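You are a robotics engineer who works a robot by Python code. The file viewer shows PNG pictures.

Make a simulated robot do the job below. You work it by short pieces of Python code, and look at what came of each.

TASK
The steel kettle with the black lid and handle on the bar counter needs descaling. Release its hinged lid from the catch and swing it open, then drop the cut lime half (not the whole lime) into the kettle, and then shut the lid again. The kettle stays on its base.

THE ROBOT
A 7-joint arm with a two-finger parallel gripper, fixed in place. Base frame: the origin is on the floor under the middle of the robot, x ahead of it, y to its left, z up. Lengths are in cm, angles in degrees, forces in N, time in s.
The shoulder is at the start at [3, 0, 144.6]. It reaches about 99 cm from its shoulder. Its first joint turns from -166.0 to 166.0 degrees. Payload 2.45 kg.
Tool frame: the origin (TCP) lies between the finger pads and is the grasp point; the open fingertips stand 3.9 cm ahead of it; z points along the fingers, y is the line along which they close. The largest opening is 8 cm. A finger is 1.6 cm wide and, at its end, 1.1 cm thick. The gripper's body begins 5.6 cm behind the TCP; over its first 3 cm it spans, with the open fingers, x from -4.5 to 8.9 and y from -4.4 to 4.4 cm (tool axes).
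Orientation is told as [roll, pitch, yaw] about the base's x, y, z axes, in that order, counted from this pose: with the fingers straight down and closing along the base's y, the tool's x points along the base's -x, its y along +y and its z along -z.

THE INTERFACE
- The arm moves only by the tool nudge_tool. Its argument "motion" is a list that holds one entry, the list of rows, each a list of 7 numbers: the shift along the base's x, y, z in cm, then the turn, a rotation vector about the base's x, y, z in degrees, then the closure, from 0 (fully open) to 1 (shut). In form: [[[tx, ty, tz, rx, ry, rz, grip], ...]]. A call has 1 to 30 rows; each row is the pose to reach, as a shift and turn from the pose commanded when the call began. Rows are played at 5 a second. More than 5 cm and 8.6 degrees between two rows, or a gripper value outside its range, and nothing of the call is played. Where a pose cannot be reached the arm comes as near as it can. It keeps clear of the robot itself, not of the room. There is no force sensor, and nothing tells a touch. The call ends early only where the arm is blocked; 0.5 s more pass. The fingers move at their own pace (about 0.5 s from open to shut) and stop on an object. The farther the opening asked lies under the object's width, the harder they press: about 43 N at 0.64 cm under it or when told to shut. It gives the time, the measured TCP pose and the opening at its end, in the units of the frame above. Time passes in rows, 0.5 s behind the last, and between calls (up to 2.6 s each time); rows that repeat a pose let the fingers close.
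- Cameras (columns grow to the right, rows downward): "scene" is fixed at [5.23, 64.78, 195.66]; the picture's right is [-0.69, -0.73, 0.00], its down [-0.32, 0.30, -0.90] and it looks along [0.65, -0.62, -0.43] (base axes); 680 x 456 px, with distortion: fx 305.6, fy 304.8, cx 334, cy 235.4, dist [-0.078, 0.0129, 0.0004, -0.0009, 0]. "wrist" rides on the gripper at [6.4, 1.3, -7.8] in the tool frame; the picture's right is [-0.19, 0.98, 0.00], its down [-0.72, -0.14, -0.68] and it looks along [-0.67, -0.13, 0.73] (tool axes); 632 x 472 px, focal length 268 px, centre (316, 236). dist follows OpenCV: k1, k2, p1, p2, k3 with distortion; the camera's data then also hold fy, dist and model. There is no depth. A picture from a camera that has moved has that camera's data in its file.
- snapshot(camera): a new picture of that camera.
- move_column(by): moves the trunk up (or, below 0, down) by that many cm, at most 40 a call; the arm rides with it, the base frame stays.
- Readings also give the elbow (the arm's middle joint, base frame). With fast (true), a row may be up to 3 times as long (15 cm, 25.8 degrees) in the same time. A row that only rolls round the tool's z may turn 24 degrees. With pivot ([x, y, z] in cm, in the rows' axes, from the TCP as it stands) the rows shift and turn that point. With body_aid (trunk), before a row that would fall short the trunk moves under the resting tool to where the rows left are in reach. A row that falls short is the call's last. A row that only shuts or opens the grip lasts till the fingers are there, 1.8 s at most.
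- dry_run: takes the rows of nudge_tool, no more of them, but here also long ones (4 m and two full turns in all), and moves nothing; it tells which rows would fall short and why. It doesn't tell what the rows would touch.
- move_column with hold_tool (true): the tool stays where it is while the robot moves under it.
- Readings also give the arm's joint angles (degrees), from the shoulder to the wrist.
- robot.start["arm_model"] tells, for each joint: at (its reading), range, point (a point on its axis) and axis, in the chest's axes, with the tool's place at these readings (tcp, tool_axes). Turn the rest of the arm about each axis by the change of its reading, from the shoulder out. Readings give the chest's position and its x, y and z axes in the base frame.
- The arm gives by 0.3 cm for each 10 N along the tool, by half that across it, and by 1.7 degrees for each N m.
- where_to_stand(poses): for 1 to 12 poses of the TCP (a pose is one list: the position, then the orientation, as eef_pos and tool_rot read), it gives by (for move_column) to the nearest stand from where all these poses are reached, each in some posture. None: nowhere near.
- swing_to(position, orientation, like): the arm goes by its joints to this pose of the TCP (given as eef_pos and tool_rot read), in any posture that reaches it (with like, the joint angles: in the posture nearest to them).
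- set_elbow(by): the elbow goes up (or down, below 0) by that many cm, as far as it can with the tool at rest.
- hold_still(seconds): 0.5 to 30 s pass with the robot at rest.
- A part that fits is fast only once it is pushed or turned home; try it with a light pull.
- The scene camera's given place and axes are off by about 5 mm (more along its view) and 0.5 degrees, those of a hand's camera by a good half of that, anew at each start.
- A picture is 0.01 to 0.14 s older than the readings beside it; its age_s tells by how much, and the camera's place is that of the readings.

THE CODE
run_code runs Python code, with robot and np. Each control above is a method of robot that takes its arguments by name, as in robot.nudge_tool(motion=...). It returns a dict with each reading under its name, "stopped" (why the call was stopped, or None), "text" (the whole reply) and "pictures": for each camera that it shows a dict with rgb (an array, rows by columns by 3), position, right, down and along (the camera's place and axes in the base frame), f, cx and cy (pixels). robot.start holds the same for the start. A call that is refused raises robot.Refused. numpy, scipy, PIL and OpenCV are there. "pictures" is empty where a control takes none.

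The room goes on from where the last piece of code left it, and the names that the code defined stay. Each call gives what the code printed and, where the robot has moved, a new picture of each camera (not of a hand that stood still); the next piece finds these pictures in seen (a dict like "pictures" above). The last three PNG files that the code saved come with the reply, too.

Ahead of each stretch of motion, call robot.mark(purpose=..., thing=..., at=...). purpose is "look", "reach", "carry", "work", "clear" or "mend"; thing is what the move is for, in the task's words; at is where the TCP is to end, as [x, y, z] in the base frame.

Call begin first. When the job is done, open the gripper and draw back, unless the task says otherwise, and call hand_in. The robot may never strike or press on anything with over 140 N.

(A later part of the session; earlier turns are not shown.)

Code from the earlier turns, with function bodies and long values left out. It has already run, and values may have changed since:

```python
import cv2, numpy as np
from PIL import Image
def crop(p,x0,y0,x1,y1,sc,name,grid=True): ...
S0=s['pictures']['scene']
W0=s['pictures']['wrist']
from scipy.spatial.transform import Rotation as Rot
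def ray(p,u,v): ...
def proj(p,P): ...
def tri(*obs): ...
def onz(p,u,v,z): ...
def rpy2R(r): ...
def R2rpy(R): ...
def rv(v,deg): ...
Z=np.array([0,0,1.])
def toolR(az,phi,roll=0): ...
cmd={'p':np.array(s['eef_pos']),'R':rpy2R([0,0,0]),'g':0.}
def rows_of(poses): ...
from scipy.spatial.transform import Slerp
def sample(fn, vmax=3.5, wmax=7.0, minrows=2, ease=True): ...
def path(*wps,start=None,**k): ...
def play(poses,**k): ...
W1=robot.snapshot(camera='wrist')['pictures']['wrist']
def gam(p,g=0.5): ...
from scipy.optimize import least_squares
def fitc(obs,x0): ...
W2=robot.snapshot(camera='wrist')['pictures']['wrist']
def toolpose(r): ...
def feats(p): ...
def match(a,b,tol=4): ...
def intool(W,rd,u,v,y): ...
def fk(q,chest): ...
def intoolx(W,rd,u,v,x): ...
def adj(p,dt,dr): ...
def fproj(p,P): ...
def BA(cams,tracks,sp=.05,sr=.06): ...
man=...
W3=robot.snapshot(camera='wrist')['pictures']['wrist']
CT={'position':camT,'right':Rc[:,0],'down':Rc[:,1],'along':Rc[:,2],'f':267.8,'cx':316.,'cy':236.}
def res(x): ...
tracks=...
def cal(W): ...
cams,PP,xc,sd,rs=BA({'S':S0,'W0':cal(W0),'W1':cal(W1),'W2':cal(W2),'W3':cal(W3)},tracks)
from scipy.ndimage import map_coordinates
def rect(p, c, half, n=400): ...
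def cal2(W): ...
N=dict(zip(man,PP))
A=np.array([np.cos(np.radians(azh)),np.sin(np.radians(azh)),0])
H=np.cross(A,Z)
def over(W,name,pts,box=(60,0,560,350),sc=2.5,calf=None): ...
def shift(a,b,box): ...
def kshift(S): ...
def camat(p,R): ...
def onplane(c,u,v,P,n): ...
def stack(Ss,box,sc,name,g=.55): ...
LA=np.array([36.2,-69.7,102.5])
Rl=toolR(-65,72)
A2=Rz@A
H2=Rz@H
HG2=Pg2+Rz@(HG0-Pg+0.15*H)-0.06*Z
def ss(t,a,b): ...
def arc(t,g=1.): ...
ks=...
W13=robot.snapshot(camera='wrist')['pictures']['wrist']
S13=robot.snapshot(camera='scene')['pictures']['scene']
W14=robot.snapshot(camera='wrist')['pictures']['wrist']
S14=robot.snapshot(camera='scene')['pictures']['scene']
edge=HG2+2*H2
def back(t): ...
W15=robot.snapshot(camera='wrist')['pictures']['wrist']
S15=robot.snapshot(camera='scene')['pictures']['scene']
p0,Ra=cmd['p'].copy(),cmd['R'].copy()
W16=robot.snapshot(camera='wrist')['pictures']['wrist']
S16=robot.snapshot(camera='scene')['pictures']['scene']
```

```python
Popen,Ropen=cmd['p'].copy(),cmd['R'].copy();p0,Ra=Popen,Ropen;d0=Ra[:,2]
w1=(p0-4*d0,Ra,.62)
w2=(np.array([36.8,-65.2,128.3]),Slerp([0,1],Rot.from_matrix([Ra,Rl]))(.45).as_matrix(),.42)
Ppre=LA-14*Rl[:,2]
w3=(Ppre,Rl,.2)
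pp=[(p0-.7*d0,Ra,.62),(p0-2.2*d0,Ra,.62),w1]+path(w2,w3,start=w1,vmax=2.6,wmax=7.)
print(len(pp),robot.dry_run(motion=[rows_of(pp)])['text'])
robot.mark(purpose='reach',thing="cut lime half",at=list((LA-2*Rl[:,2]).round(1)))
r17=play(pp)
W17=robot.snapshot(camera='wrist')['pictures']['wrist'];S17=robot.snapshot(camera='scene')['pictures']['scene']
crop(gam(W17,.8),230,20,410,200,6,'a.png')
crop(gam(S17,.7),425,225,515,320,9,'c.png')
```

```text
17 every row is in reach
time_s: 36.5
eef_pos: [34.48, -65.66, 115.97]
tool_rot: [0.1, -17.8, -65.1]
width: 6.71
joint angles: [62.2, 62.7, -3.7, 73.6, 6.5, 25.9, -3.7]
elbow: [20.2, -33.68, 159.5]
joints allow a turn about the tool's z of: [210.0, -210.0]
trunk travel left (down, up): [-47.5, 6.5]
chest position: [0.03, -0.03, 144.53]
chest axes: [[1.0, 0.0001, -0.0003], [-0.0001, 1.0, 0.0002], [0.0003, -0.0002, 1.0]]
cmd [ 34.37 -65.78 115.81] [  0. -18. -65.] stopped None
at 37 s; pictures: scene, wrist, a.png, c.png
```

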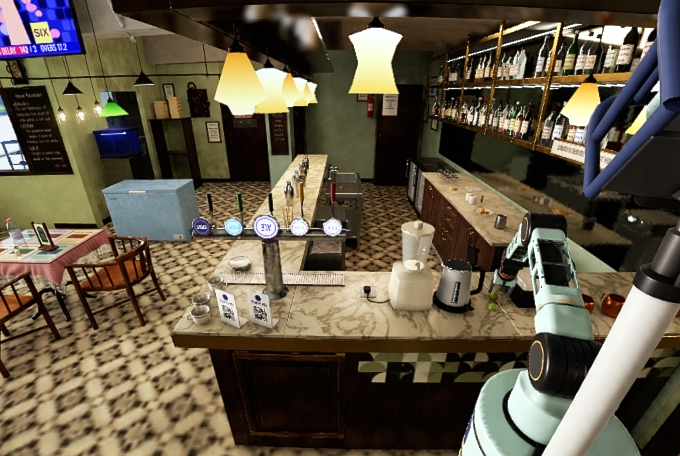

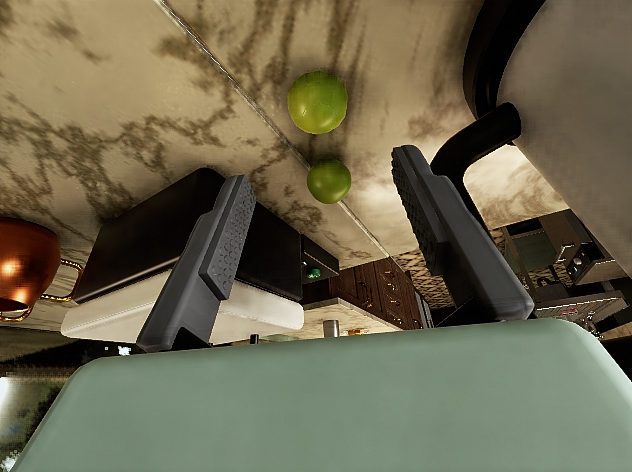

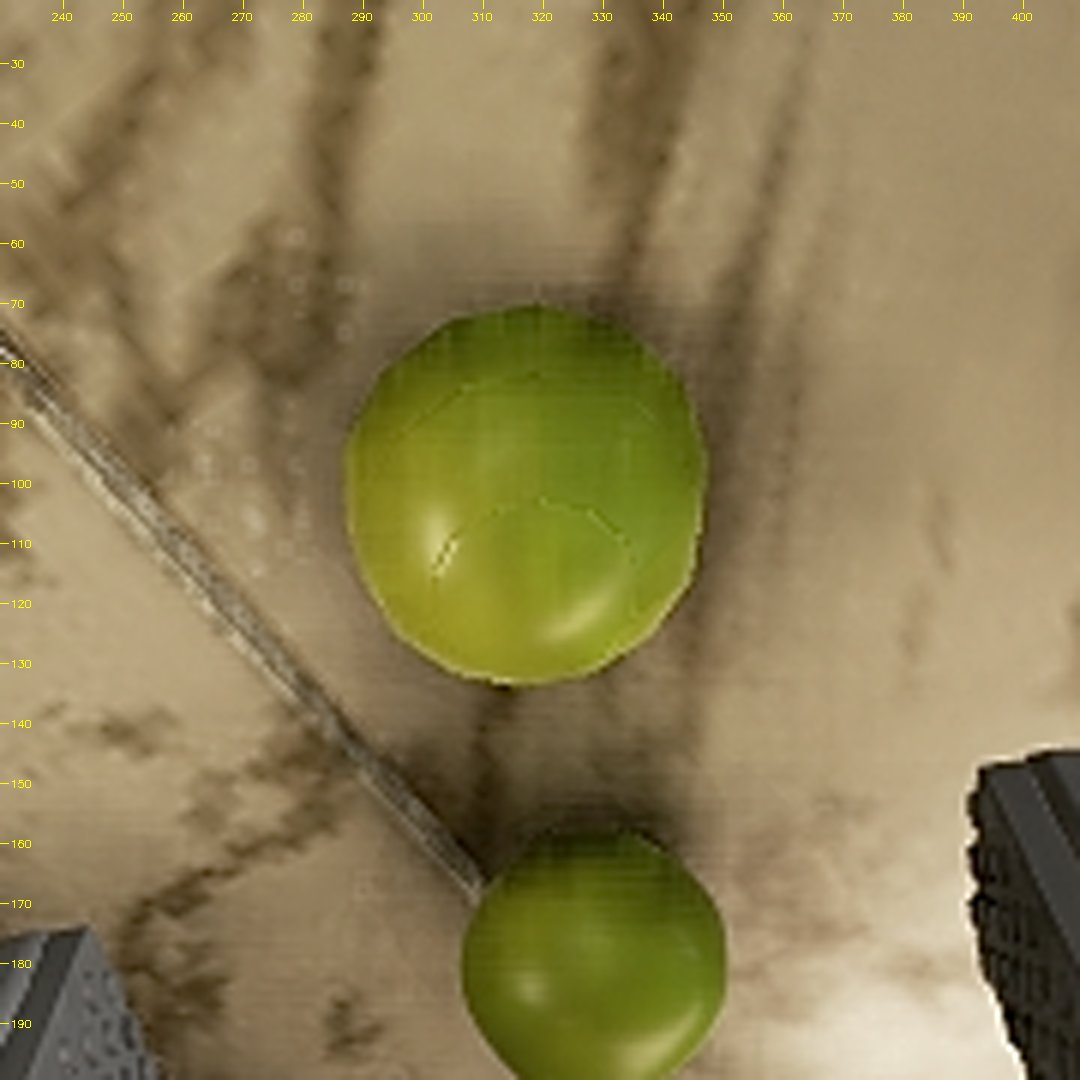

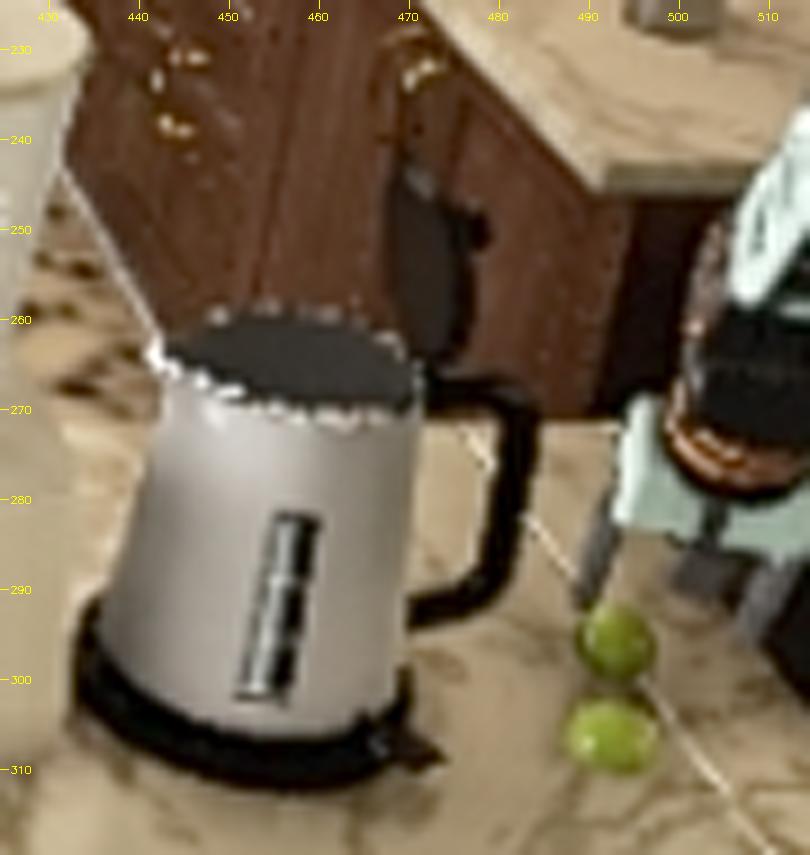

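```python
c17=cal2(W17);cams['W17']=c17
def outline(p,c,R):
    im=np.array(p['rgb']).astype(float);sc=4
    x0,y0=int(c[0]-R),max(0,int(c[1]-R));sub=cv2.resize(im[y0:int(c[1]+R),x0:int(c[0]+R)],None,fx=sc,fy=sc,interpolation=cv2.INTER_CUBIC)
    m=((sub[...,1]-sub[...,2])/(sub[...,1]+8)>.52)&(sub[...,1]>sub[...,0]*.92)
    m=cv2.morphologyEx(m.astype(np.uint8),cv2.MORPH_OPEN,np.ones((3,3)))
    cs,_=cv2.findContours(m,cv2.RETR_EXTERNAL,cv2.CHAIN_APPROX_NONE)
    cs=[q for q in cs if cv2.pointPolygonTest(q,((c[0]-x0)*sc,(c[1]-y0)*sc),False)>0]
    return (cv2.convexHull(cs[0])[:,0]+.5)/sc-.5+[x0,y0]
OA={'W17':outline(W17,(317,102),42),'W0':outline(W0,(169.5,145.5),18),'S':outline(S0,(492.7,306.2),7)}
OB={'W17':outline(W17,(329,181),30),'W0':outline(W0,(144.3,167.3),17),'W1':outline(W1,(164,62.7),24),'S':outline(S0,(493,295.6),7)}
th=np.linspace(0,2*np.pi,24,endpoint=False);DD=np.stack([np.cos(th),np.sin(th)],1)
def pts(x,half):
    e=np.linspace(0 if half else -np.pi/2,np.pi/2,15 if half else 29);a=np.linspace(0,2*np.pi,48,endpoint=False);E,Aa=np.meshgrid(e,a)
    return np.stack([x[0]+x[3]*np.cos(E)*np.cos(Aa),x[1]+x[3]*np.cos(E)*np.sin(Aa),x[2]+x[4]*np.sin(E)],-1).reshape(-1,3)
for nm,O,c0 in(('A',OA,[36.2,-69.7,102.5]),('B',OB,[39,-76.7,104])):
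    for half in(1,0):
        f=lambda x:np.concatenate([(fproj(cams[k],pts(x,half))@DD.T).max(0)-(o@DD.T).max(0) for k,o in O.items()])
        o=least_squares(f,c0+[2.3,2.3]);print(nm,'dome' if half else 'whole',o.x.round(2),'rms',np.sqrt((o.fun**2).mean()).round(2))
# counter height by warping
def plane_img(c,p,z,ctr,half=14,n=280):
    X,Y=np.meshgrid(np.linspace(-half,half,n)+ctr[0],np.linspace(-half,half,n)+ctr[1]);uv=fproj(c,np.stack([X,Y,0*X+z],-1).reshape(-1,3)).reshape(n,n,2)
    g=cv2.cvtColor(np.array(p['rgb']),cv2.COLOR_RGB2GRAY).astype(np.float32)
    im=map_coordinates(g,[uv[...,1],uv[...,0]],order=1,cval=np.nan);im=np.nan_to_num(im,nan=np.nanmean(im)).astype(np.float32)
    return cv2.GaussianBlur(im,(0,0),1.5)-cv2.GaussianBlur(im,(0,0),8)
for ctr in((29,-72),(27,-77),(38.5,-64.5)):
    zs=np.arange(100,104,.1);cc=[np.corrcoef(plane_img(c17,W17,z,ctr,3,60).ravel(),plane_img(cams['W0'],W0,z,ctr,3,60).ravel())[0,1] for z in zs];print(ctr,zs[np.argmax(cc)].round(1),np.max(cc).round(2))
im=cv2.resize(gam(W17,.8),None,fx=4,fy=4)
for o in(OA['W17'],OB['W17']): cv2.polylines(im,[((o+.5)*4).astype(np.int32)],True,(255,0,0))
Image.fromarray(im[200:900,1050:1500]).save('a.png')
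```

```text
A dome [ 36.11 -69.5  102.82   2.25   2.37] rms 0.64
A whole [ 36.06 -69.34 103.37   2.21   1.77] rms 0.61
B dome [ 39.2  -76.98 102.93   2.15   3.23] rms 0.84
B whole [ 39.15 -76.82 103.82   2.12   2.25] rms 0.66
(29, -72) 102.7 0.86
(27, -77) 102.3 0.89
(38.5, -64.5) 103.9 0.72
at 37 s; pictures: a.png
```

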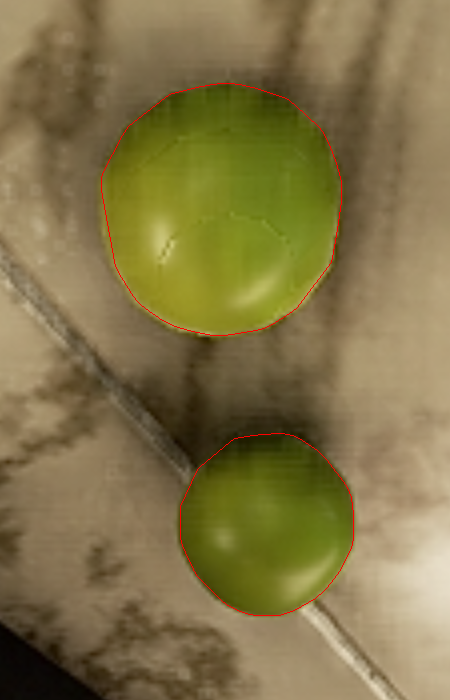

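```python
def planematch(na,pa_,nb,pb_,z,ctrs,half=2.2,res_=.08,srch=.9,thr=.8):
    out=[]
    for c in ctrs:
        P=np.array([*c,z]);ok=True
        for k,p in((na,pa_),(nb,pb_)):
            u=fproj(cams[k],P);hh,ww=p['rgb'].shape[:2]
            if not(15<u[0]<ww-15 and 15<u[1]<hh-15) or (P-cams[k]['position'])@cams[k]['along']<3: ok=False
        if not ok: continue
        n=int(2*half/res_)+1;m=int(srch/res_)
        a=plane_img(cams[na],pa_,z,c,res_*(n-1)/2,n);b=plane_img(cams[nb],pb_,z,c,res_*((n-1)/2+m),n+2*m)
        if a.std()<3: continue
        R=cv2.matchTemplate(b,a,cv2.TM_CCOEFF_NORMED);j,i=np.unravel_index(R.argmax(),R.shape)
        if R.max()<thr or min(i,j)==0 or max(i,j)==2*m: continue
        cx_=R[j,i-1]-2*R[j,i]+R[j,i+1];cy_=R[j-1,i]-2*R[j,i]+R[j+1,i]
        if max(cx_,cy_)>-.004: continue
        di=(R[j,i-1]-R[j,i+1])/2/cx_;dj=(R[j-1,i]-R[j+1,i])/2/cy_
        Q=P+np.array([(i+di-m)*res_,(j+dj-m)*res_,0])
        out.append([(na,*fproj(cams[na],P),.6),(nb,*fproj(cams[nb],Q),.6)])
    return out
grid=[(x,y) for x in np.arange(14,52,2.5) for y in np.arange(-92,-58,2.5) if np.hypot(x-36.1,y+69.5)>6 and np.hypot(x-39.5,y+78)>6]
T170=planematch('W17',W17,'W0',W0,102.3,grid);T171=planematch('W17',W17,'W1',W1,102.3,grid);T01=planematch('W1',W1,'W0',W0,102.3,grid)
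print(len(T170),len(T171),len(T01))
man2={k:list(v) for k,v in man.items()}
man2['limeB'].append(('W17',329,180.8,.6));man2['green'].append(('W17',315.5,273.5,1.));man2['cup'].append(('W17',330.5,329,3.))
tr2=list(man2.values())+T170+T171+T01;n0=len(man2);n1=len(tr2)
tr2+=tracks[len(man):]
cams2,PP2,xc2,sd2,rs=BA({'S':S0,'W0':cal(W0),'W1':cal(W1),'W2':cal(W2),'W3':cal(W3),'W17':cal(W17)},tr2,sp=.08,sr=.08)
print(xc2.reshape(-1,6).round(2),np.sqrt((rs**2).mean()))
print(np.percentile(PP2[n0:n1,2],[10,25,50,75,90]).round(2),np.median(sd2[n0:n1,2]))
print(PP2[n0:n0+len(T170)].round(1))
for nm,O,c0 in(('A',OA,[36.2,-69.7,102.5]),('B',OB,[39,-76.7,104])):
    for half in(1,0):
        f=lambda x:np.concatenate([(fproj(cams2[k],pts(x,half))@DD.T).max(0)-(o@DD.T).max(0) for k,o in O.items()])
        o=least_squares(f,c0+[2.3,2.3]);print(nm,'dome' if half else 'whole',o.x.round(2),'rms',np.sqrt((o.fun**2).mean()).round(2))
```

```text
48 18 14
[[-0.05  0.01 -0.14  0.    0.11  0.01]
 [-0.08 -0.09  0.31  0.21 -0.09  0.03]
 [ 0.06  0.06 -0.03 -0.07 -0.01 -0.03]
 [-0.04 -0.03  0.    0.03 -0.06  0.03]
 [ 0.02 -0.09  0.04  0.04  0.03  0.  ]
 [-0.06  0.04 -0.    0.03  0.02  0.  ]
 [ 0.01  0.03 -0.02 -0.03  0.03 -0.01]] 0.5416114364362987
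[101.91 101.95 101.98 102.04 102.17] 0.38068912641715524
[[ 13.9 -82.2 102. ]
 [ 13.9 -79.7 102. ]
 [ 16.5 -84.7 102. ]
 [ 16.4 -82.3 101.9]
 [ 16.5 -79.7 102. ]
 [ 16.5 -77.1 102. ]
 [ 16.4 -74.6 101.9]
 [ 19.  -87.2 102. ]
 [ 19.  -84.8 102. ]
 [ 19.  -82.3 101.9]
 [ 19.  -79.7 102. ]
 [ 19.  -77.2 102. ]
 [ 19.  -74.6 102. ]
 [ 21.5 -85.  101.8]
 [ 21.5 -82.3 101.9]
 [ 21.5 -79.7 102. ]
 [ 21.5 -77.1 102. ]
 [ 21.5 -74.6 102. ]
 [ 21.6 -72.  102.1]
 [ 21.5 -69.5 102. ]
 [ 24.1 -82.3 101.9]
 [ 24.  -79.8 101.9]
 [ 24.1 -77.1 102. ]
 [ 24.1 -74.6 102. ]
 [ 24.  -72.1 101.9]
 [ 24.1 -69.5 102. ]
 [ 26.6 -79.6 102.1]
 [ 26.6 -77.1 102. ]
 [ 26.6 -74.6 102. ]
 [ 26.6 -72.  102. ]
 [ 26.6 -69.6 101.9]
 [ 29.1 -77.2 101.9]
 [ 29.1 -74.6 101.9]
 [ 29.2 -72.  102. ]
 [ 29.1 -69.5 102. ]
 [ 31.7 -77.1 102. ]
 [ 36.7 -89.3 102.3]
 [ 36.7 -87.  102.2]
 [ 36.8 -84.7 102. ]
 [ 39.3 -89.6 102.1]
 [ 39.3 -87.3 102. ]
 [ 39.3 -84.8 102. ]
 [ 42.  -92.8 101.8]
 [ 41.9 -89.8 102. ]
 [ 41.8 -87.3 102. ]
 [ 41.9 -84.9 101.9]
 [ 44.5 -92.5 101.9]
 [ 44.4 -69.5 102. ]]
A dome [ 36.4  -69.68 102.24   2.3    2.45] rms 0.35
A whole [ 36.34 -69.52 102.81   2.27   1.82] rms 0.34
B dome [ 39.3  -76.7  102.99   2.14   3.22] rms 0.69
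B whole [ 39.24 -76.54 103.88   2.11   2.25] rms 0.49
at 37 s; pictures: none, as the robot has not moved
```

```python
he2=xc2[:6].copy();CTc=cal2(CT)
Lc=np.array([36.38,-69.68,102.0]);dl=Rl[:,2]
Pl=Lc-dl*(3.5+3.5)-.15*Rl[:,0]
pp=[(p,R,.29) for p,R,g in path((Pl,Rl,.29),vmax=2.2)]
robot.mark(purpose='reach',thing="cut lime half",at=list((Lc-3.15*dl).round(1)))
r18=play(pp)
W18=robot.snapshot(camera='wrist')['pictures']['wrist']
cams2['W18']=cal2(W18);cams=cams2
over(W18,'a.png',list(pts([*Lc,2.3,2.45],1)[::45])+[Lc+2.45*Z],box=(200,50,460,300),sc=4)
```

```text
time_s: 38.1
eef_pos: [35.59, -67.72, 108.67]
tool_rot: [0.1, -17.7, -65.1]
width: 5.73
joint angles: [62.4, 73.6, -3.7, 62.3, 6.7, 26.4, -3.3]
elbow: [21.32, -35.55, 152.23]
joints allow a turn about the tool's z of: [210.0, -210.0]
trunk travel left (down, up): [-47.5, 6.5]
chest position: [0.03, -0.03, 144.53]
chest axes: [[1.0, 0.0001, -0.0003], [-0.0001, 1.0, 0.0002], [0.0003, -0.0002, 1.0]]
cmd [ 35.53 -67.85 108.7 ] [  0. -18. -65.] stopped None
at 38 s; pictures: scene, wrist, a.png
```

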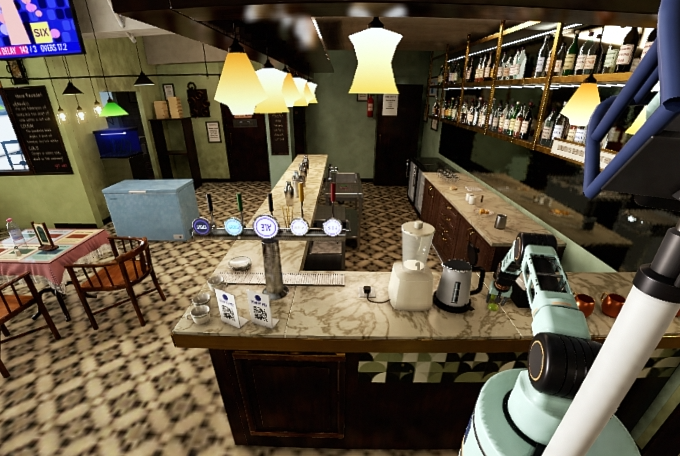

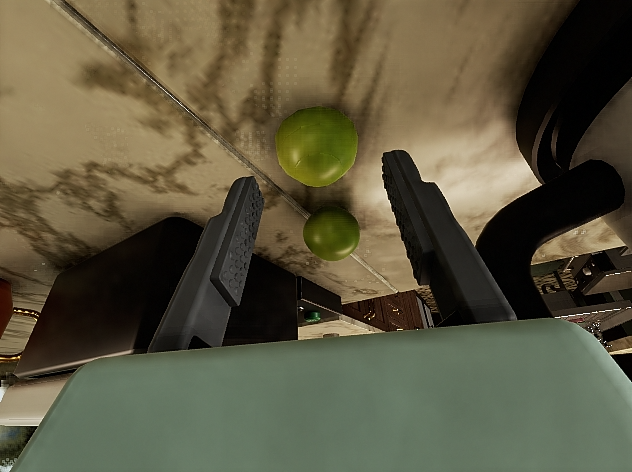

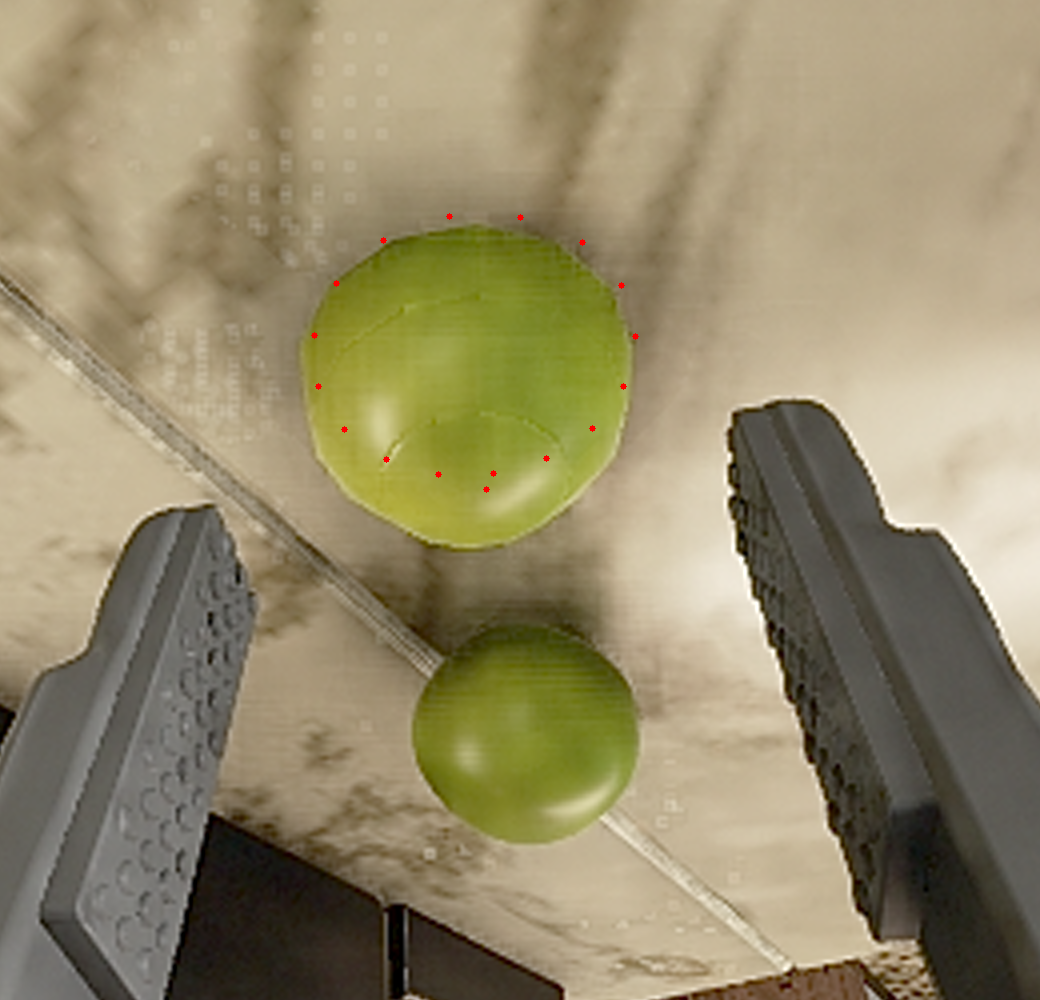

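```python
OA['W18']=outline(W18,(317,146),52)
T1718=planematch('W18',W18,'W17',W17,102.0,grid);T180=planematch('W18',W18,'W0',W0,102.0,grid);print(len(T1718),len(T180))
tr3=list(man2.values())+T1718+T180+T170+T171+T01;n1=len(tr3);tr3+=tracks[len(man):]
cams3,PP3,xc3,sd3,rs=BA({'S':S0,'W0':cal(W0),'W1':cal(W1),'W2':cal(W2),'W3':cal(W3),'W17':cal(W17),'W18':cal(W18)},tr3,sp=.08,sr=.08)
print(xc3.reshape(-1,6).round(2),np.sqrt((rs**2).mean()))
print(np.percentile(PP3[n0:n1,2],[10,25,50,75,90]).round(2),np.median(sd3[n0:n1,2]))
f=lambda x:np.concatenate([(fproj(cams3[k],pts(x,1))@DD.T).max(0)-(o@DD.T).max(0) for k,o in OA.items()])
o=least_squares(f,[36.3,-69.7,102,2.3,2.4]);print(o.x.round(2),np.sqrt((o.fun**2).mean()).round(2))
# finger tips in the base frame by this same camera
c=cams3['W18'];p,R=toolpose(r18)
for u,v,sx in((254,176,1),(263.5,199,-1),(383,152.5,1)):
    q=onplane(c,u,v,p+R[:,0]*.71*sx,R[:,0]);print(q.round(2),(R.T@(q-p)).round(2))
print('lime in tool',(R.T@(o.x[:3]-p)).round(2))
```

```text
44 30
[[-0.04  0.01 -0.2   0.05  0.14 -0.03]
 [-0.08 -0.08  0.28  0.19 -0.1   0.  ]
 [ 0.07  0.06 -0.03 -0.06 -0.02 -0.02]
 [-0.05 -0.03 -0.    0.02 -0.08  0.03]
 [ 0.01 -0.08  0.04  0.03  0.03  0.  ]
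 [-0.07  0.03 -0.    0.03  0.02  0.  ]
 [-0.02  0.04 -0.05 -0.04 -0.   -0.03]
 [ 0.07 -0.02  0.03  0.01  0.05  0.01]] 0.513875416022736
[101.97 102.02 102.09 102.17 102.23] 0.3148385060112884
[ 36.33 -69.6  102.3    2.3    2.47] 0.36
[ 33.04 -69.1  105.77] [ 0.71 -2.9   2.82]
[ 33.59 -70.4  106.03] [-0.71 -2.95  3.  ]
[ 38.34 -66.66 105.72] [0.71 2.94 2.87]
lime in tool [ 0.02 -0.13  6.69]
at 38 s; pictures: none, as the robot has not moved
```

```python
p0=cmd['p'].copy();Pl2=p0+3.65*dl-.1*Rl[:,1]-.1*Rl[:,0]
robot.mark(purpose='reach',thing="cut lime half",at=list((Pl2+.3*dl).round(1)))
r19=play([(p0+(Pl2-p0)*t,Rl,.29) for t in(.3,.65,.9,1)]+[(Pl2+.1*dl,Rl,.49),(Pl2+.3*dl,Rl,.49),(Pl2+.3*dl,Rl,.49)])
W19=robot.snapshot(camera='wrist')['pictures']['wrist']
crop(gam(W19,.6),200,100,460,330,4,'a.png')
```

```text
time_s: 39.5
eef_pos: [35.89, -69.09, 105.24]
tool_rot: [0.0, -17.7, -65.1]
width: 4.45
joint angles: [62.7, 80.0, -4.0, 54.2, 6.7, 28.2, -3.1]
elbow: [21.2, -36.34, 147.91]
joints allow a turn about the tool's z of: [200.0, -200.0]
trunk travel left (down, up): [-47.5, 6.5]
chest position: [-0.0, 0.01, 144.53]
chest axes: [[1.0, 0.0001, -0.0001], [-0.0001, 1.0, 0.0], [0.0001, 0.0, 1.0]]
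cmd [ 35.99 -69.08 104.98] [ -0. -18. -65.] stopped None
at 40 s; pictures: scene, wrist, a.png
```

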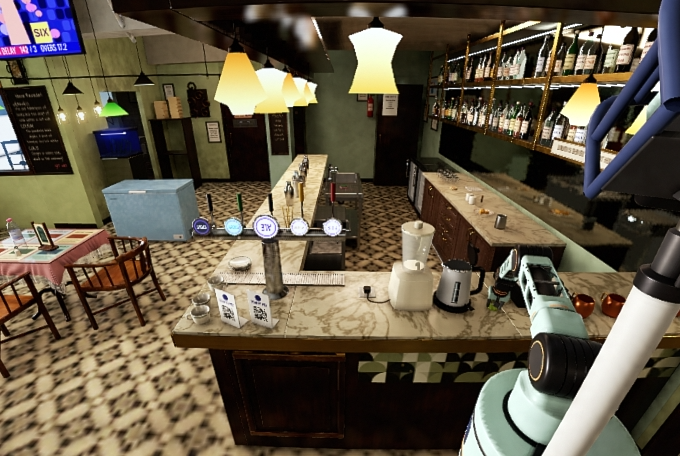

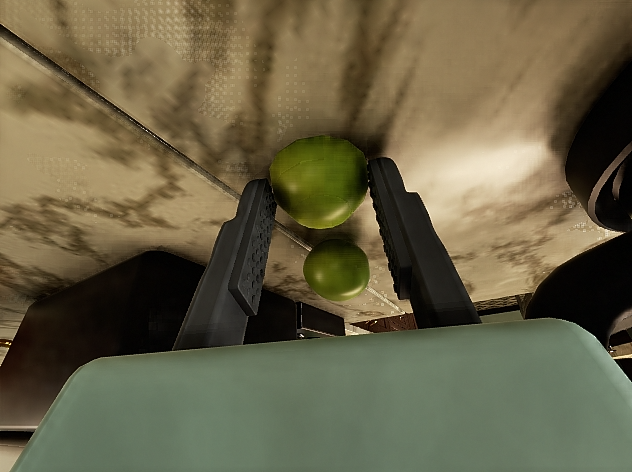

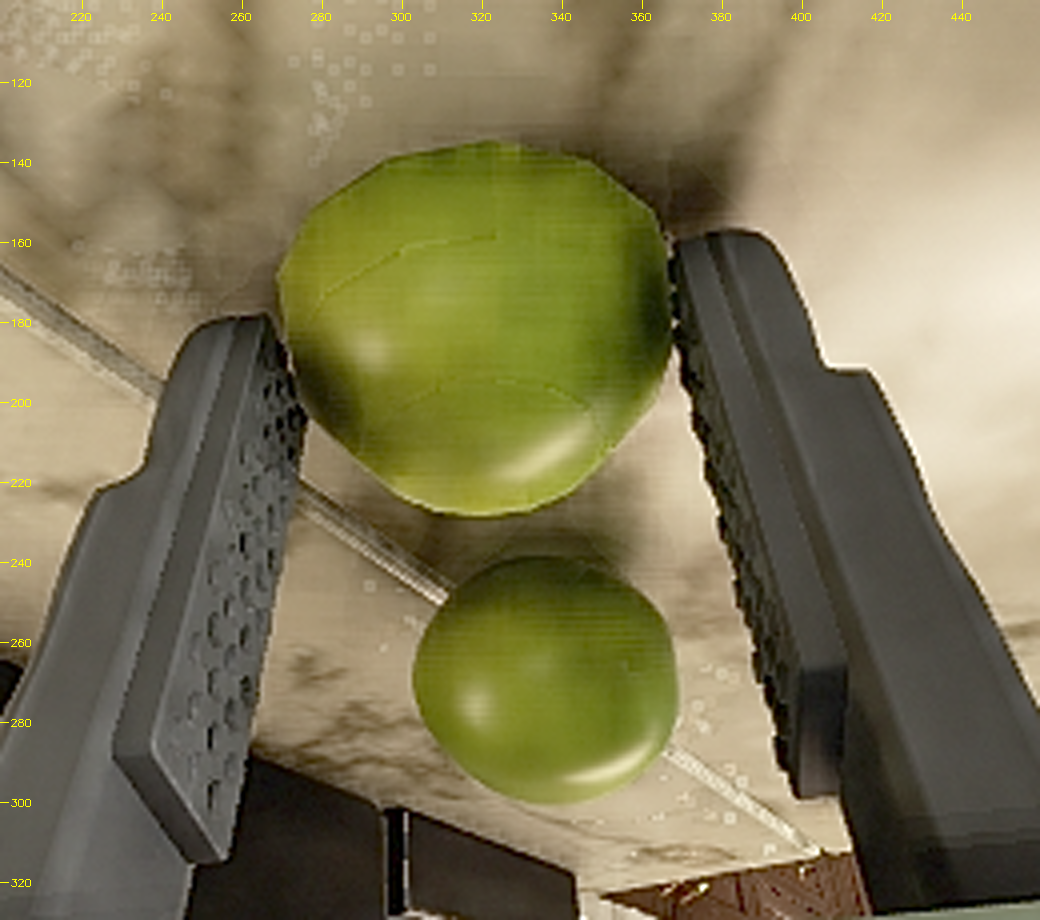

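```python
C=np.array([53.05,-59.9,123.3])-.12*H
Rd=toolR(-63,60);Ld=C-1.2*H-.3*A+.9*Z;Pd=Ld-2.2*Rd[:,2];print(Pd)
p0=cmd['p'].copy()
robot.mark(purpose='carry',thing="cut lime half",at=list(Pd.round(1)))
v=np.array([-.1,.3,.95])
r20=play([(p0+v*t,Rl,.49) for t in(.6,1.8,3.5,5)])
W20=robot.snapshot(camera='wrist')['pictures']['wrist'];S20=robot.snapshot(camera='scene')['pictures']['scene']
stack([W19,W20],(230,100,430,280),3.5,'a.png',.6)
crop(gam(S20,.7),460,260,530,320,12,'c.png')
```

```text
[ 53.27585356 -57.77690445 126.10525589]
time_s: 40.7
eef_pos: [35.41, -67.45, 109.84]
tool_rot: [0.0, -17.6, -65.1]
width: 4.45
joint angles: [62.3, 72.0, -3.8, 64.2, 6.8, 26.3, -3.5]
elbow: [21.12, -35.07, 153.79]
joints allow a turn about the tool's z of: [210.0, -210.0]
trunk travel left (down, up): [-47.5, 6.5]
chest position: [-0.0, 0.01, 144.53]
chest axes: [[1.0, 0.0001, -0.0001], [-0.0001, 1.0, 0.0], [0.0001, 0.0, 1.0]]
cmd [ 35.49 -67.58 109.73] [ -0. -18. -65.] stopped None
at 41 s; pictures: scene, wrist, a.png, c.png
```

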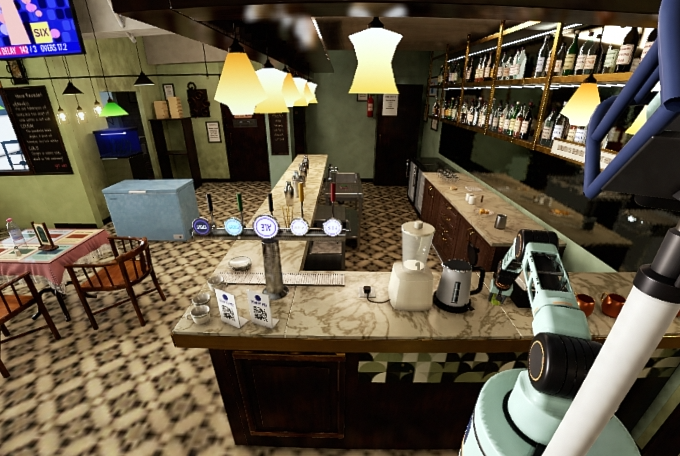

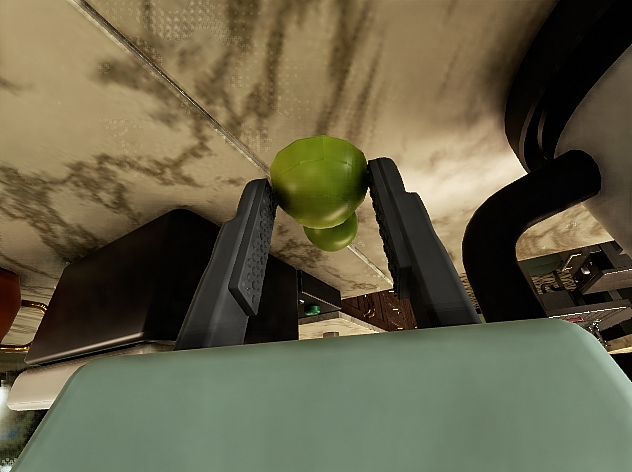

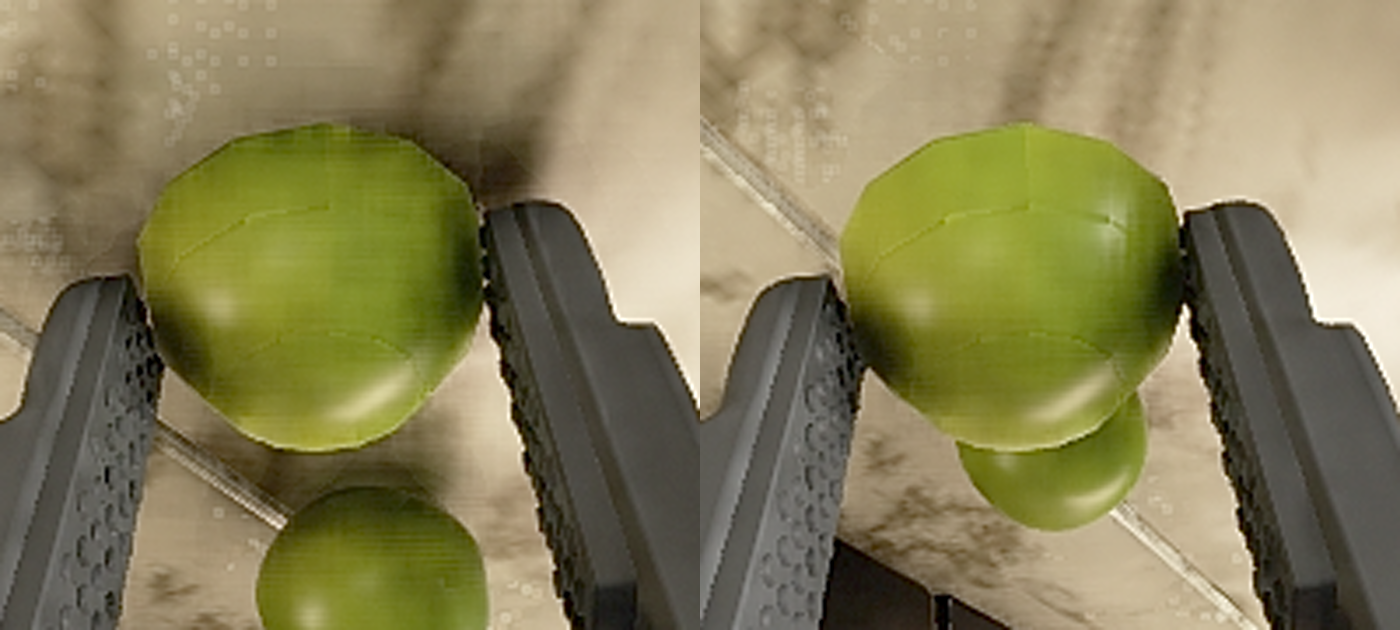

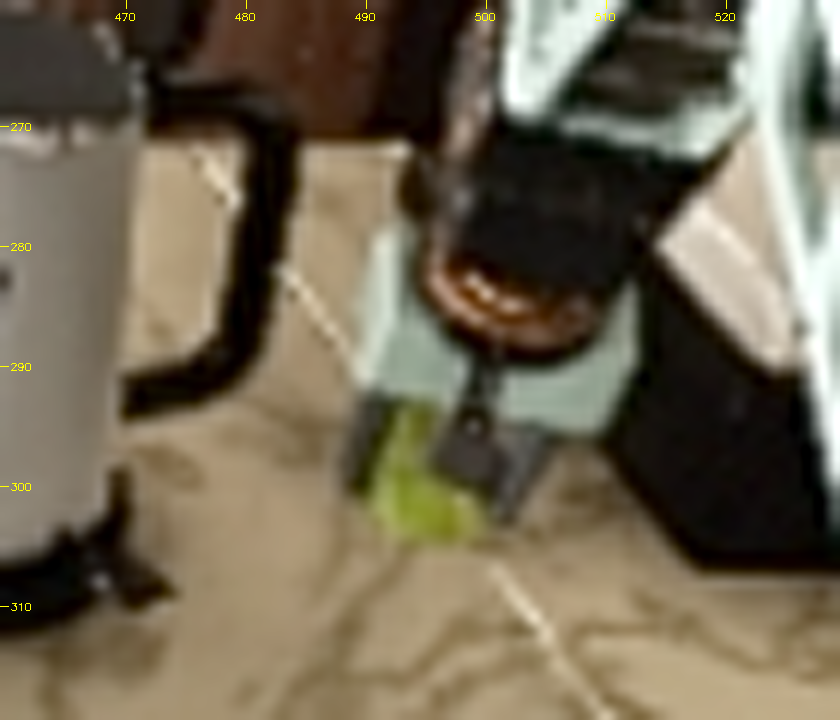

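```python
from scipy.spatial import cKDTree
BL,e=tri((cams3['S'],413.5,264.5),(cams3['W0'],314.5,305));print('blender jar bottom',BL,e)
def ring(c,r,z,n=60): a=np.linspace(0,2*np.pi,n,endpoint=False);return np.stack([c[0]+r*np.cos(a),c[1]+r*np.sin(a),0*a+z],1)
HGn=HG2-.35*H
body=np.vstack([ring(C,5.9+(123.3-z)/19*2.2,z) for z in np.arange(104,123.4,.6)]+[ring(C,5.3,123.3)]+[[N['spout']+t*(C-N['spout']) for t in(0,.1,.2)]])
sph=lambda c,r:np.array([c+r*np.array([np.cos(e)*np.cos(a),np.cos(e)*np.sin(a),np.sin(e)]) for e in np.linspace(-1.4,1.4,6) for a in np.linspace(0,6.28,10)])
handle=np.vstack([sph(HGn+H2*t-1.4*Z,1.25) for t in np.arange(0,5.6,.5)]+[sph(HGn+H2*5.6-t*Z,1.25) for t in np.arange(1.4,14,.5)])
def lidpts(t):
    P=np.array([HGn-H2*s+A2*a+Z*n for s in np.arange(.3,10.4,.4) for a in np.arange(-5.8,5.9,.4) if np.hypot(s-6.1,a)<5.9 for n in(-.1,.7)])
    P=np.vstack([P,sph(HGn-7.5*H2+2.1*Z,1.2)]);return HGn+(P-HGn)@rv(A2,t).T
blend=np.vstack([ring(BL,7,z) for z in np.arange(122,142,1.)]+[ring(BL,10,z) for z in np.arange(102,120,1.)])
OBS={'body':cKDTree(body),'handle':cKDTree(handle),'lid':cKDTree(lidpts(82)),'blender':cKDTree(blend)}
def box(x,y,z,st=.5): return np.array([[a,b,c] for a in np.linspace(*x,int((x[1]-x[0])/st)+2) for b in np.linspace(*y,int((y[1]-y[0])/st)+2) for c in np.linspace(*z,int((z[1]-z[0])/st)+2)])
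def handpts(w,lime=False):
    tip=2.1+(w-2.4)*.32
    P=[box((-4.5,8.9),(-4.4,4.4),(-8.6,-5.6),.8),box((-5,9),(-5.5,5.5),(-22,-8.6),1.2)]
    for sg in(-1,1):
        P+=[box((-.8,.8),sorted((sg*w/2,sg*(w/2+1.1))),(tip-2,tip)),box((-.8,.8),sorted((sg*w/2,sg*(w/2+1.7))),(-5.6,tip-2))]
    if lime: P.append(pts([0,0,0,2.3,2.5],1)[::5]*[1,1,-1]+[0,0,3.4])
    return np.vstack(P)
def check(pp,lime=False,w=None):
    for p,R,g in pp:
        P=handpts(w or 8*(1-g),lime)@R.T+p
        print(p.round(1),{k:round(float(t.query(P)[0].min()),1) for k,t in OBS.items()})
wa=(np.array([35.2,-62.5,120.5]),toolR(-65,70),.49)
wb=(np.array([39.5,-53.5,129.5]),toolR(-64,64),.49)
wc=(np.array([47.5,-51.3,131.5]),Rd,.49)
wd=(Pd-4.5*Rd[:,2]-.3*H,Rd,.49)
ppc=path(wa,wb,wc,wd,vmax=3.2)
print(len(ppc),robot.dry_run(motion=[rows_of(ppc+[(Pd,Rd,.49)])])['text'])
check(ppc+[(Pd,Rd,.49),(Pd,Rd,.28)],True)
```

```text
blender jar bottom [ 68.81 -46.32 121.88] [0.06, 0.06]
15 every row is in reach
[ 35.4 -67.1 111.2] {'body': 7.4, 'handle': 2.4, 'lid': 5.8, 'blender': 23.6}
[ 35.3 -66.  114. ] {'body': 7.4, 'handle': 3.3, 'lid': 5.4, 'blender': 23.4}
[ 35.2 -64.7 116.7] {'body': 7.7, 'handle': 4.2, 'lid': 4.9, 'blender': 23.4}
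[ 35.2 -63.3 119.3] {'body': 8.0, 'handle': 6.2, 'lid': 4.4, 'blender': 23.6}
[ 35.3 -61.5 121.8] {'body': 7.9, 'handle': 7.0, 'lid': 4.0, 'blender': 23.2}
[ 35.8 -59.5 124. ] {'body': 7.6, 'handle': 7.8, 'lid': 4.1, 'blender': 22.3}
[ 36.6 -57.5 126. ] {'body': 7.2, 'handle': 8.7, 'lid': 4.8, 'blender': 21.3}
[ 37.8 -55.4 127.8] {'body': 7.0, 'handle': 9.8, 'lid': 5.6, 'blender': 19.7}
[ 39.5 -53.5 129.5] {'body': 7.0, 'handle': 10.6, 'lid': 5.0, 'blender': 17.7}
[ 42.  -52.4 130.6] {'body': 6.5, 'handle': 10.7, 'lid': 4.3, 'blender': 15.0}
[ 44.9 -51.6 131.2] {'body': 6.2, 'handle': 10.8, 'lid': 4.4, 'blender': 12.2}
[ 47.9 -51.3 131.5] {'body': 5.9, 'handle': 10.7, 'lid': 5.0, 'blender': 9.3}
[ 50.4 -52.8 131. ] {'body': 4.2, 'handle': 9.3, 'lid': 4.5, 'blender': 7.1}
[ 51.9 -54.7 130.3] {'body': 3.0, 'handle': 7.7, 'lid': 4.1, 'blender': 6.4}
[ 52.5 -55.6 130. ] {'body': 2.7, 'handle': 7.1, 'lid': 4.0, 'blender': 6.3}
[ 53.3 -57.8 126.1] {'body': 1.0, 'handle': 3.6, 'lid': 1.9, 'blender': 6.6}
[ 53.3 -57.8 126.1] {'body': 0.3, 'handle': 2.6, 'lid': 1.9, 'blender': 6.6}
at 41 s; pictures: scene, wrist
```

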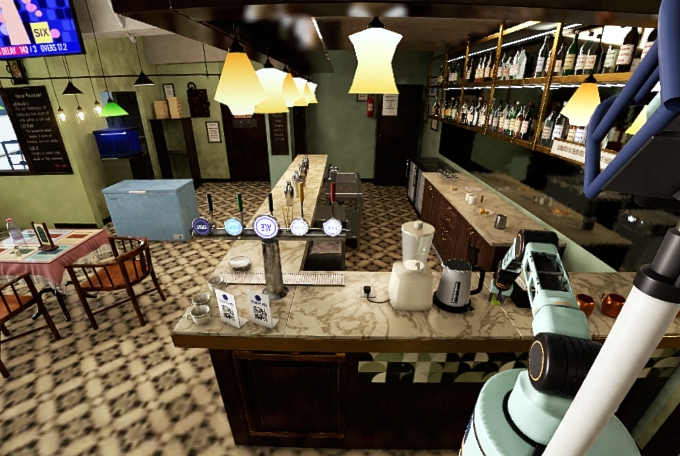

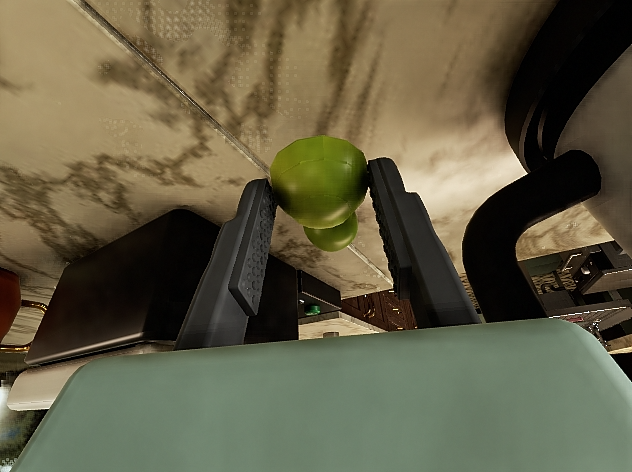

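```python
Ld=C-.8*H-.2*A+1.5*Z;Pd=Ld-2.2*Rd[:,2]
wd=(Pd-4*Rd[:,2]-.3*H,Rd,.49)
ppc=path(wa,wb,wc,wd,(Pd,Rd,.49),vmax=3.0)
check(ppc[-4:]+[(Pd,Rd,.3)],True)
robot.mark(purpose='carry',thing="cut lime half",at=list(Pd.round(1)))
r21=play(ppc)
W21=robot.snapshot(camera='wrist')['pictures']['wrist'];S21=robot.snapshot(camera='scene')['pictures']['scene']
over(W21,'a.png',list(ring(C,5.3,123.3,30)),box=(0,0,632,350),sc=2)
crop(gam(S21,.7),425,225,515,320,9,'c.png')
```

```text
[ 51.2 -54.3 130.9] {'body': 3.6, 'handle': 8.2, 'lid': 3.8, 'blender': 6.8}
[ 52.6 -56.6 129.8] {'body': 2.9, 'handle': 6.3, 'lid': 3.4, 'blender': 6.6}
[ 53.  -57.8 127.7] {'body': 2.0, 'handle': 4.3, 'lid': 2.0, 'blender': 6.8}
[ 53.1 -58.1 126.7] {'body': 1.5, 'handle': 3.6, 'lid': 1.5, 'blender': 6.9}
[ 53.1 -58.1 126.7] {'body': 0.7, 'handle': 2.7, 'lid': 1.5, 'blender': 6.9}
time_s: 44.7
eef_pos: [53.28, -58.07, 126.79]
tool_rot: [0.0, -30.0, -62.9]
width: 4.45
joint angles: [38.5, 55.6, -14.9, 74.2, 7.8, 22.4, 12.5]
elbow: [30.42, -22.84, 164.33]
joints allow a turn about the tool's z of: [190.0, -230.0]
trunk travel left (down, up): [-47.5, 6.5]
chest position: [0.04, -0.02, 144.53]
chest axes: [[1.0, 0.0001, -0.0004], [-0.0001, 1.0, 0.0002], [0.0004, -0.0002, 1.0]]
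cmd [ 53.06 -58.13 126.71] [  0. -30. -63.] stopped None
at 45 s; pictures: scene, wrist, a.png, c.png
```

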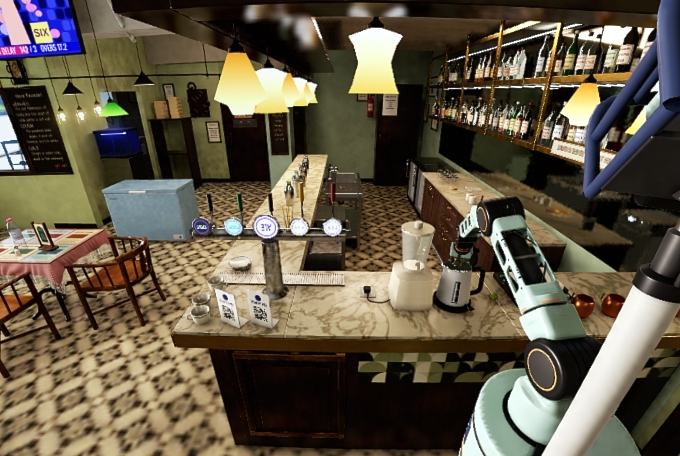

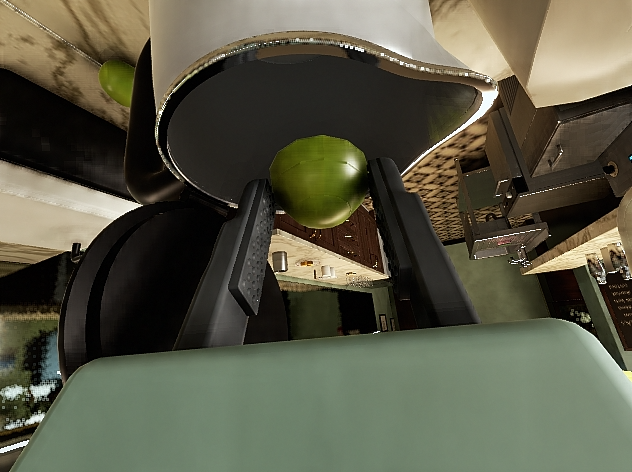

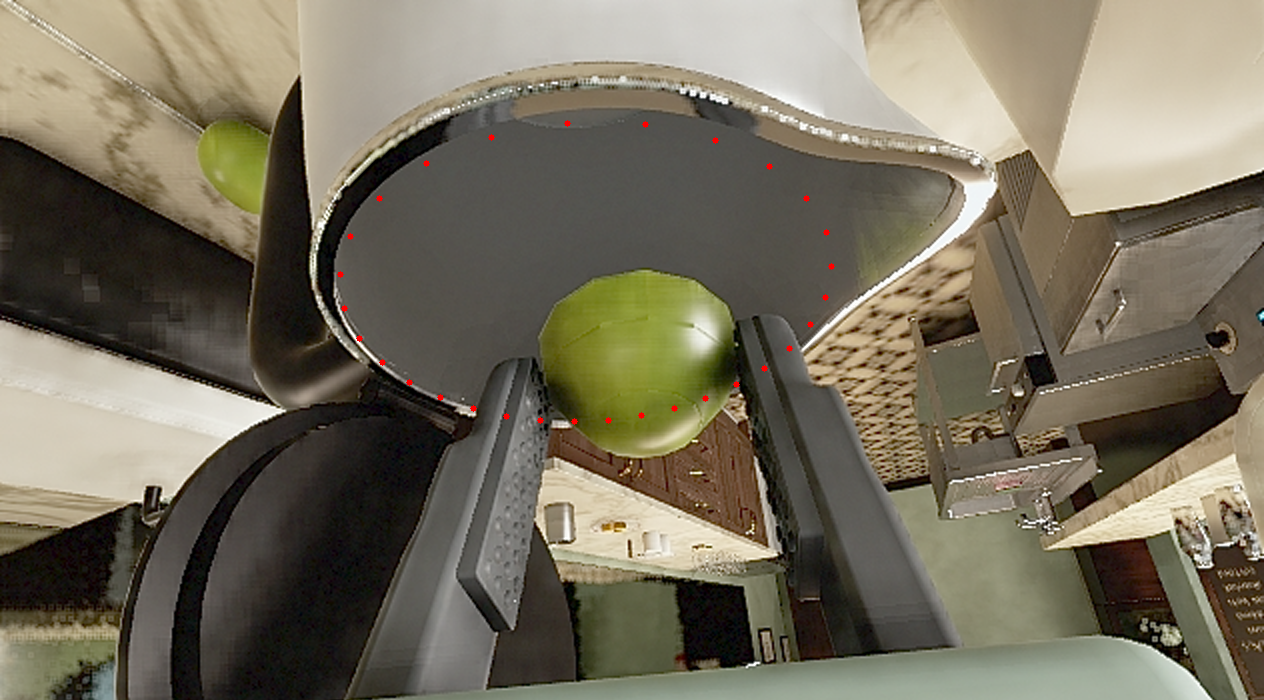

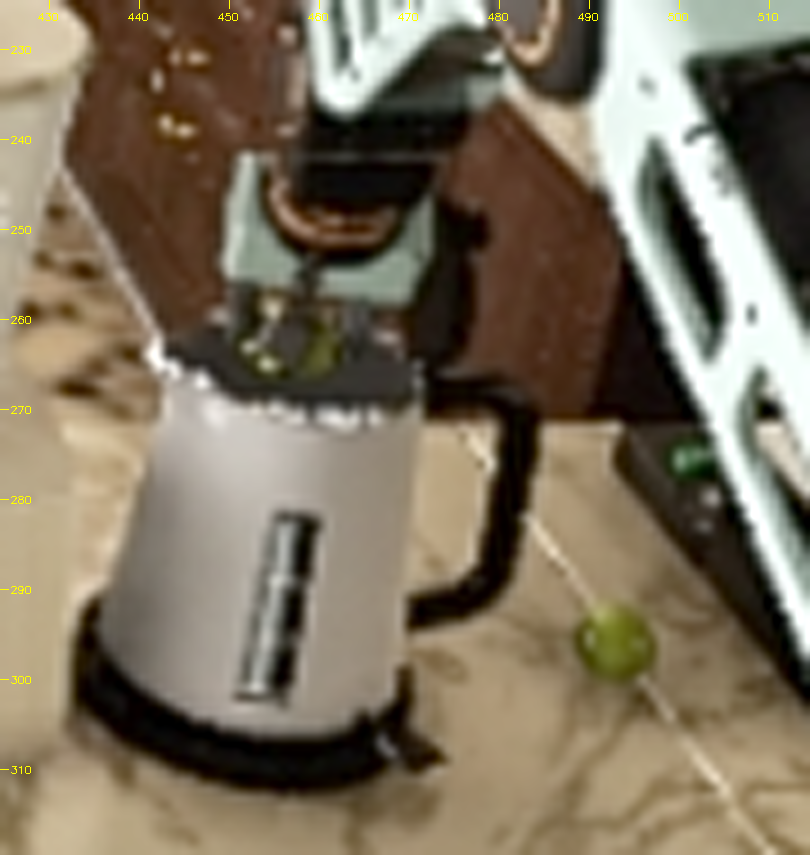

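```python
robot.mark(purpose='clear',thing="cut lime half: drop it into the kettle",at=list(Pd.round(1)))
r22=play([(Pd,Rd,.32)])
W22=robot.snapshot(camera='wrist')['pictures']['wrist'];S22=robot.snapshot(camera='scene')['pictures']['scene']
ks(S22)
crop(gam(W22,.5),40,0,540,350,2.5,'a.png')
crop(gam(S22,.7),425,225,515,320,9,'c.png')
```

```text
time_s: 45.8
eef_pos: [53.23, -58.09, 126.87]
tool_rot: [0.0, -30.0, -62.9]
width: 5.4
joint angles: [38.5, 55.6, -15.0, 74.2, 7.8, 22.4, 12.6]
elbow: [30.41, -22.8, 164.47]
joints allow a turn about the tool's z of: [190.0, -230.0]
trunk travel left (down, up): [-47.5, 6.5]
chest position: [0.03, -0.02, 144.53]
chest axes: [[1.0, 0.0001, -0.0003], [-0.0001, 1.0, 0.0001], [0.0003, -0.0001, 1.0]]
cmd [ 53.06 -58.13 126.71] [  0. -30. -63.] stopped None
{'spout': (-0.23, -0.27), 'gt': (-0.34, -0.08), 'gb': (-0.39, -0.05), 'hup': (0.25, 0.08), 'hlow': (0.19, 0.38), 'sw': (-0.17, 0.21)}
at 46 s; pictures: scene, wrist, a.png, c.png
```

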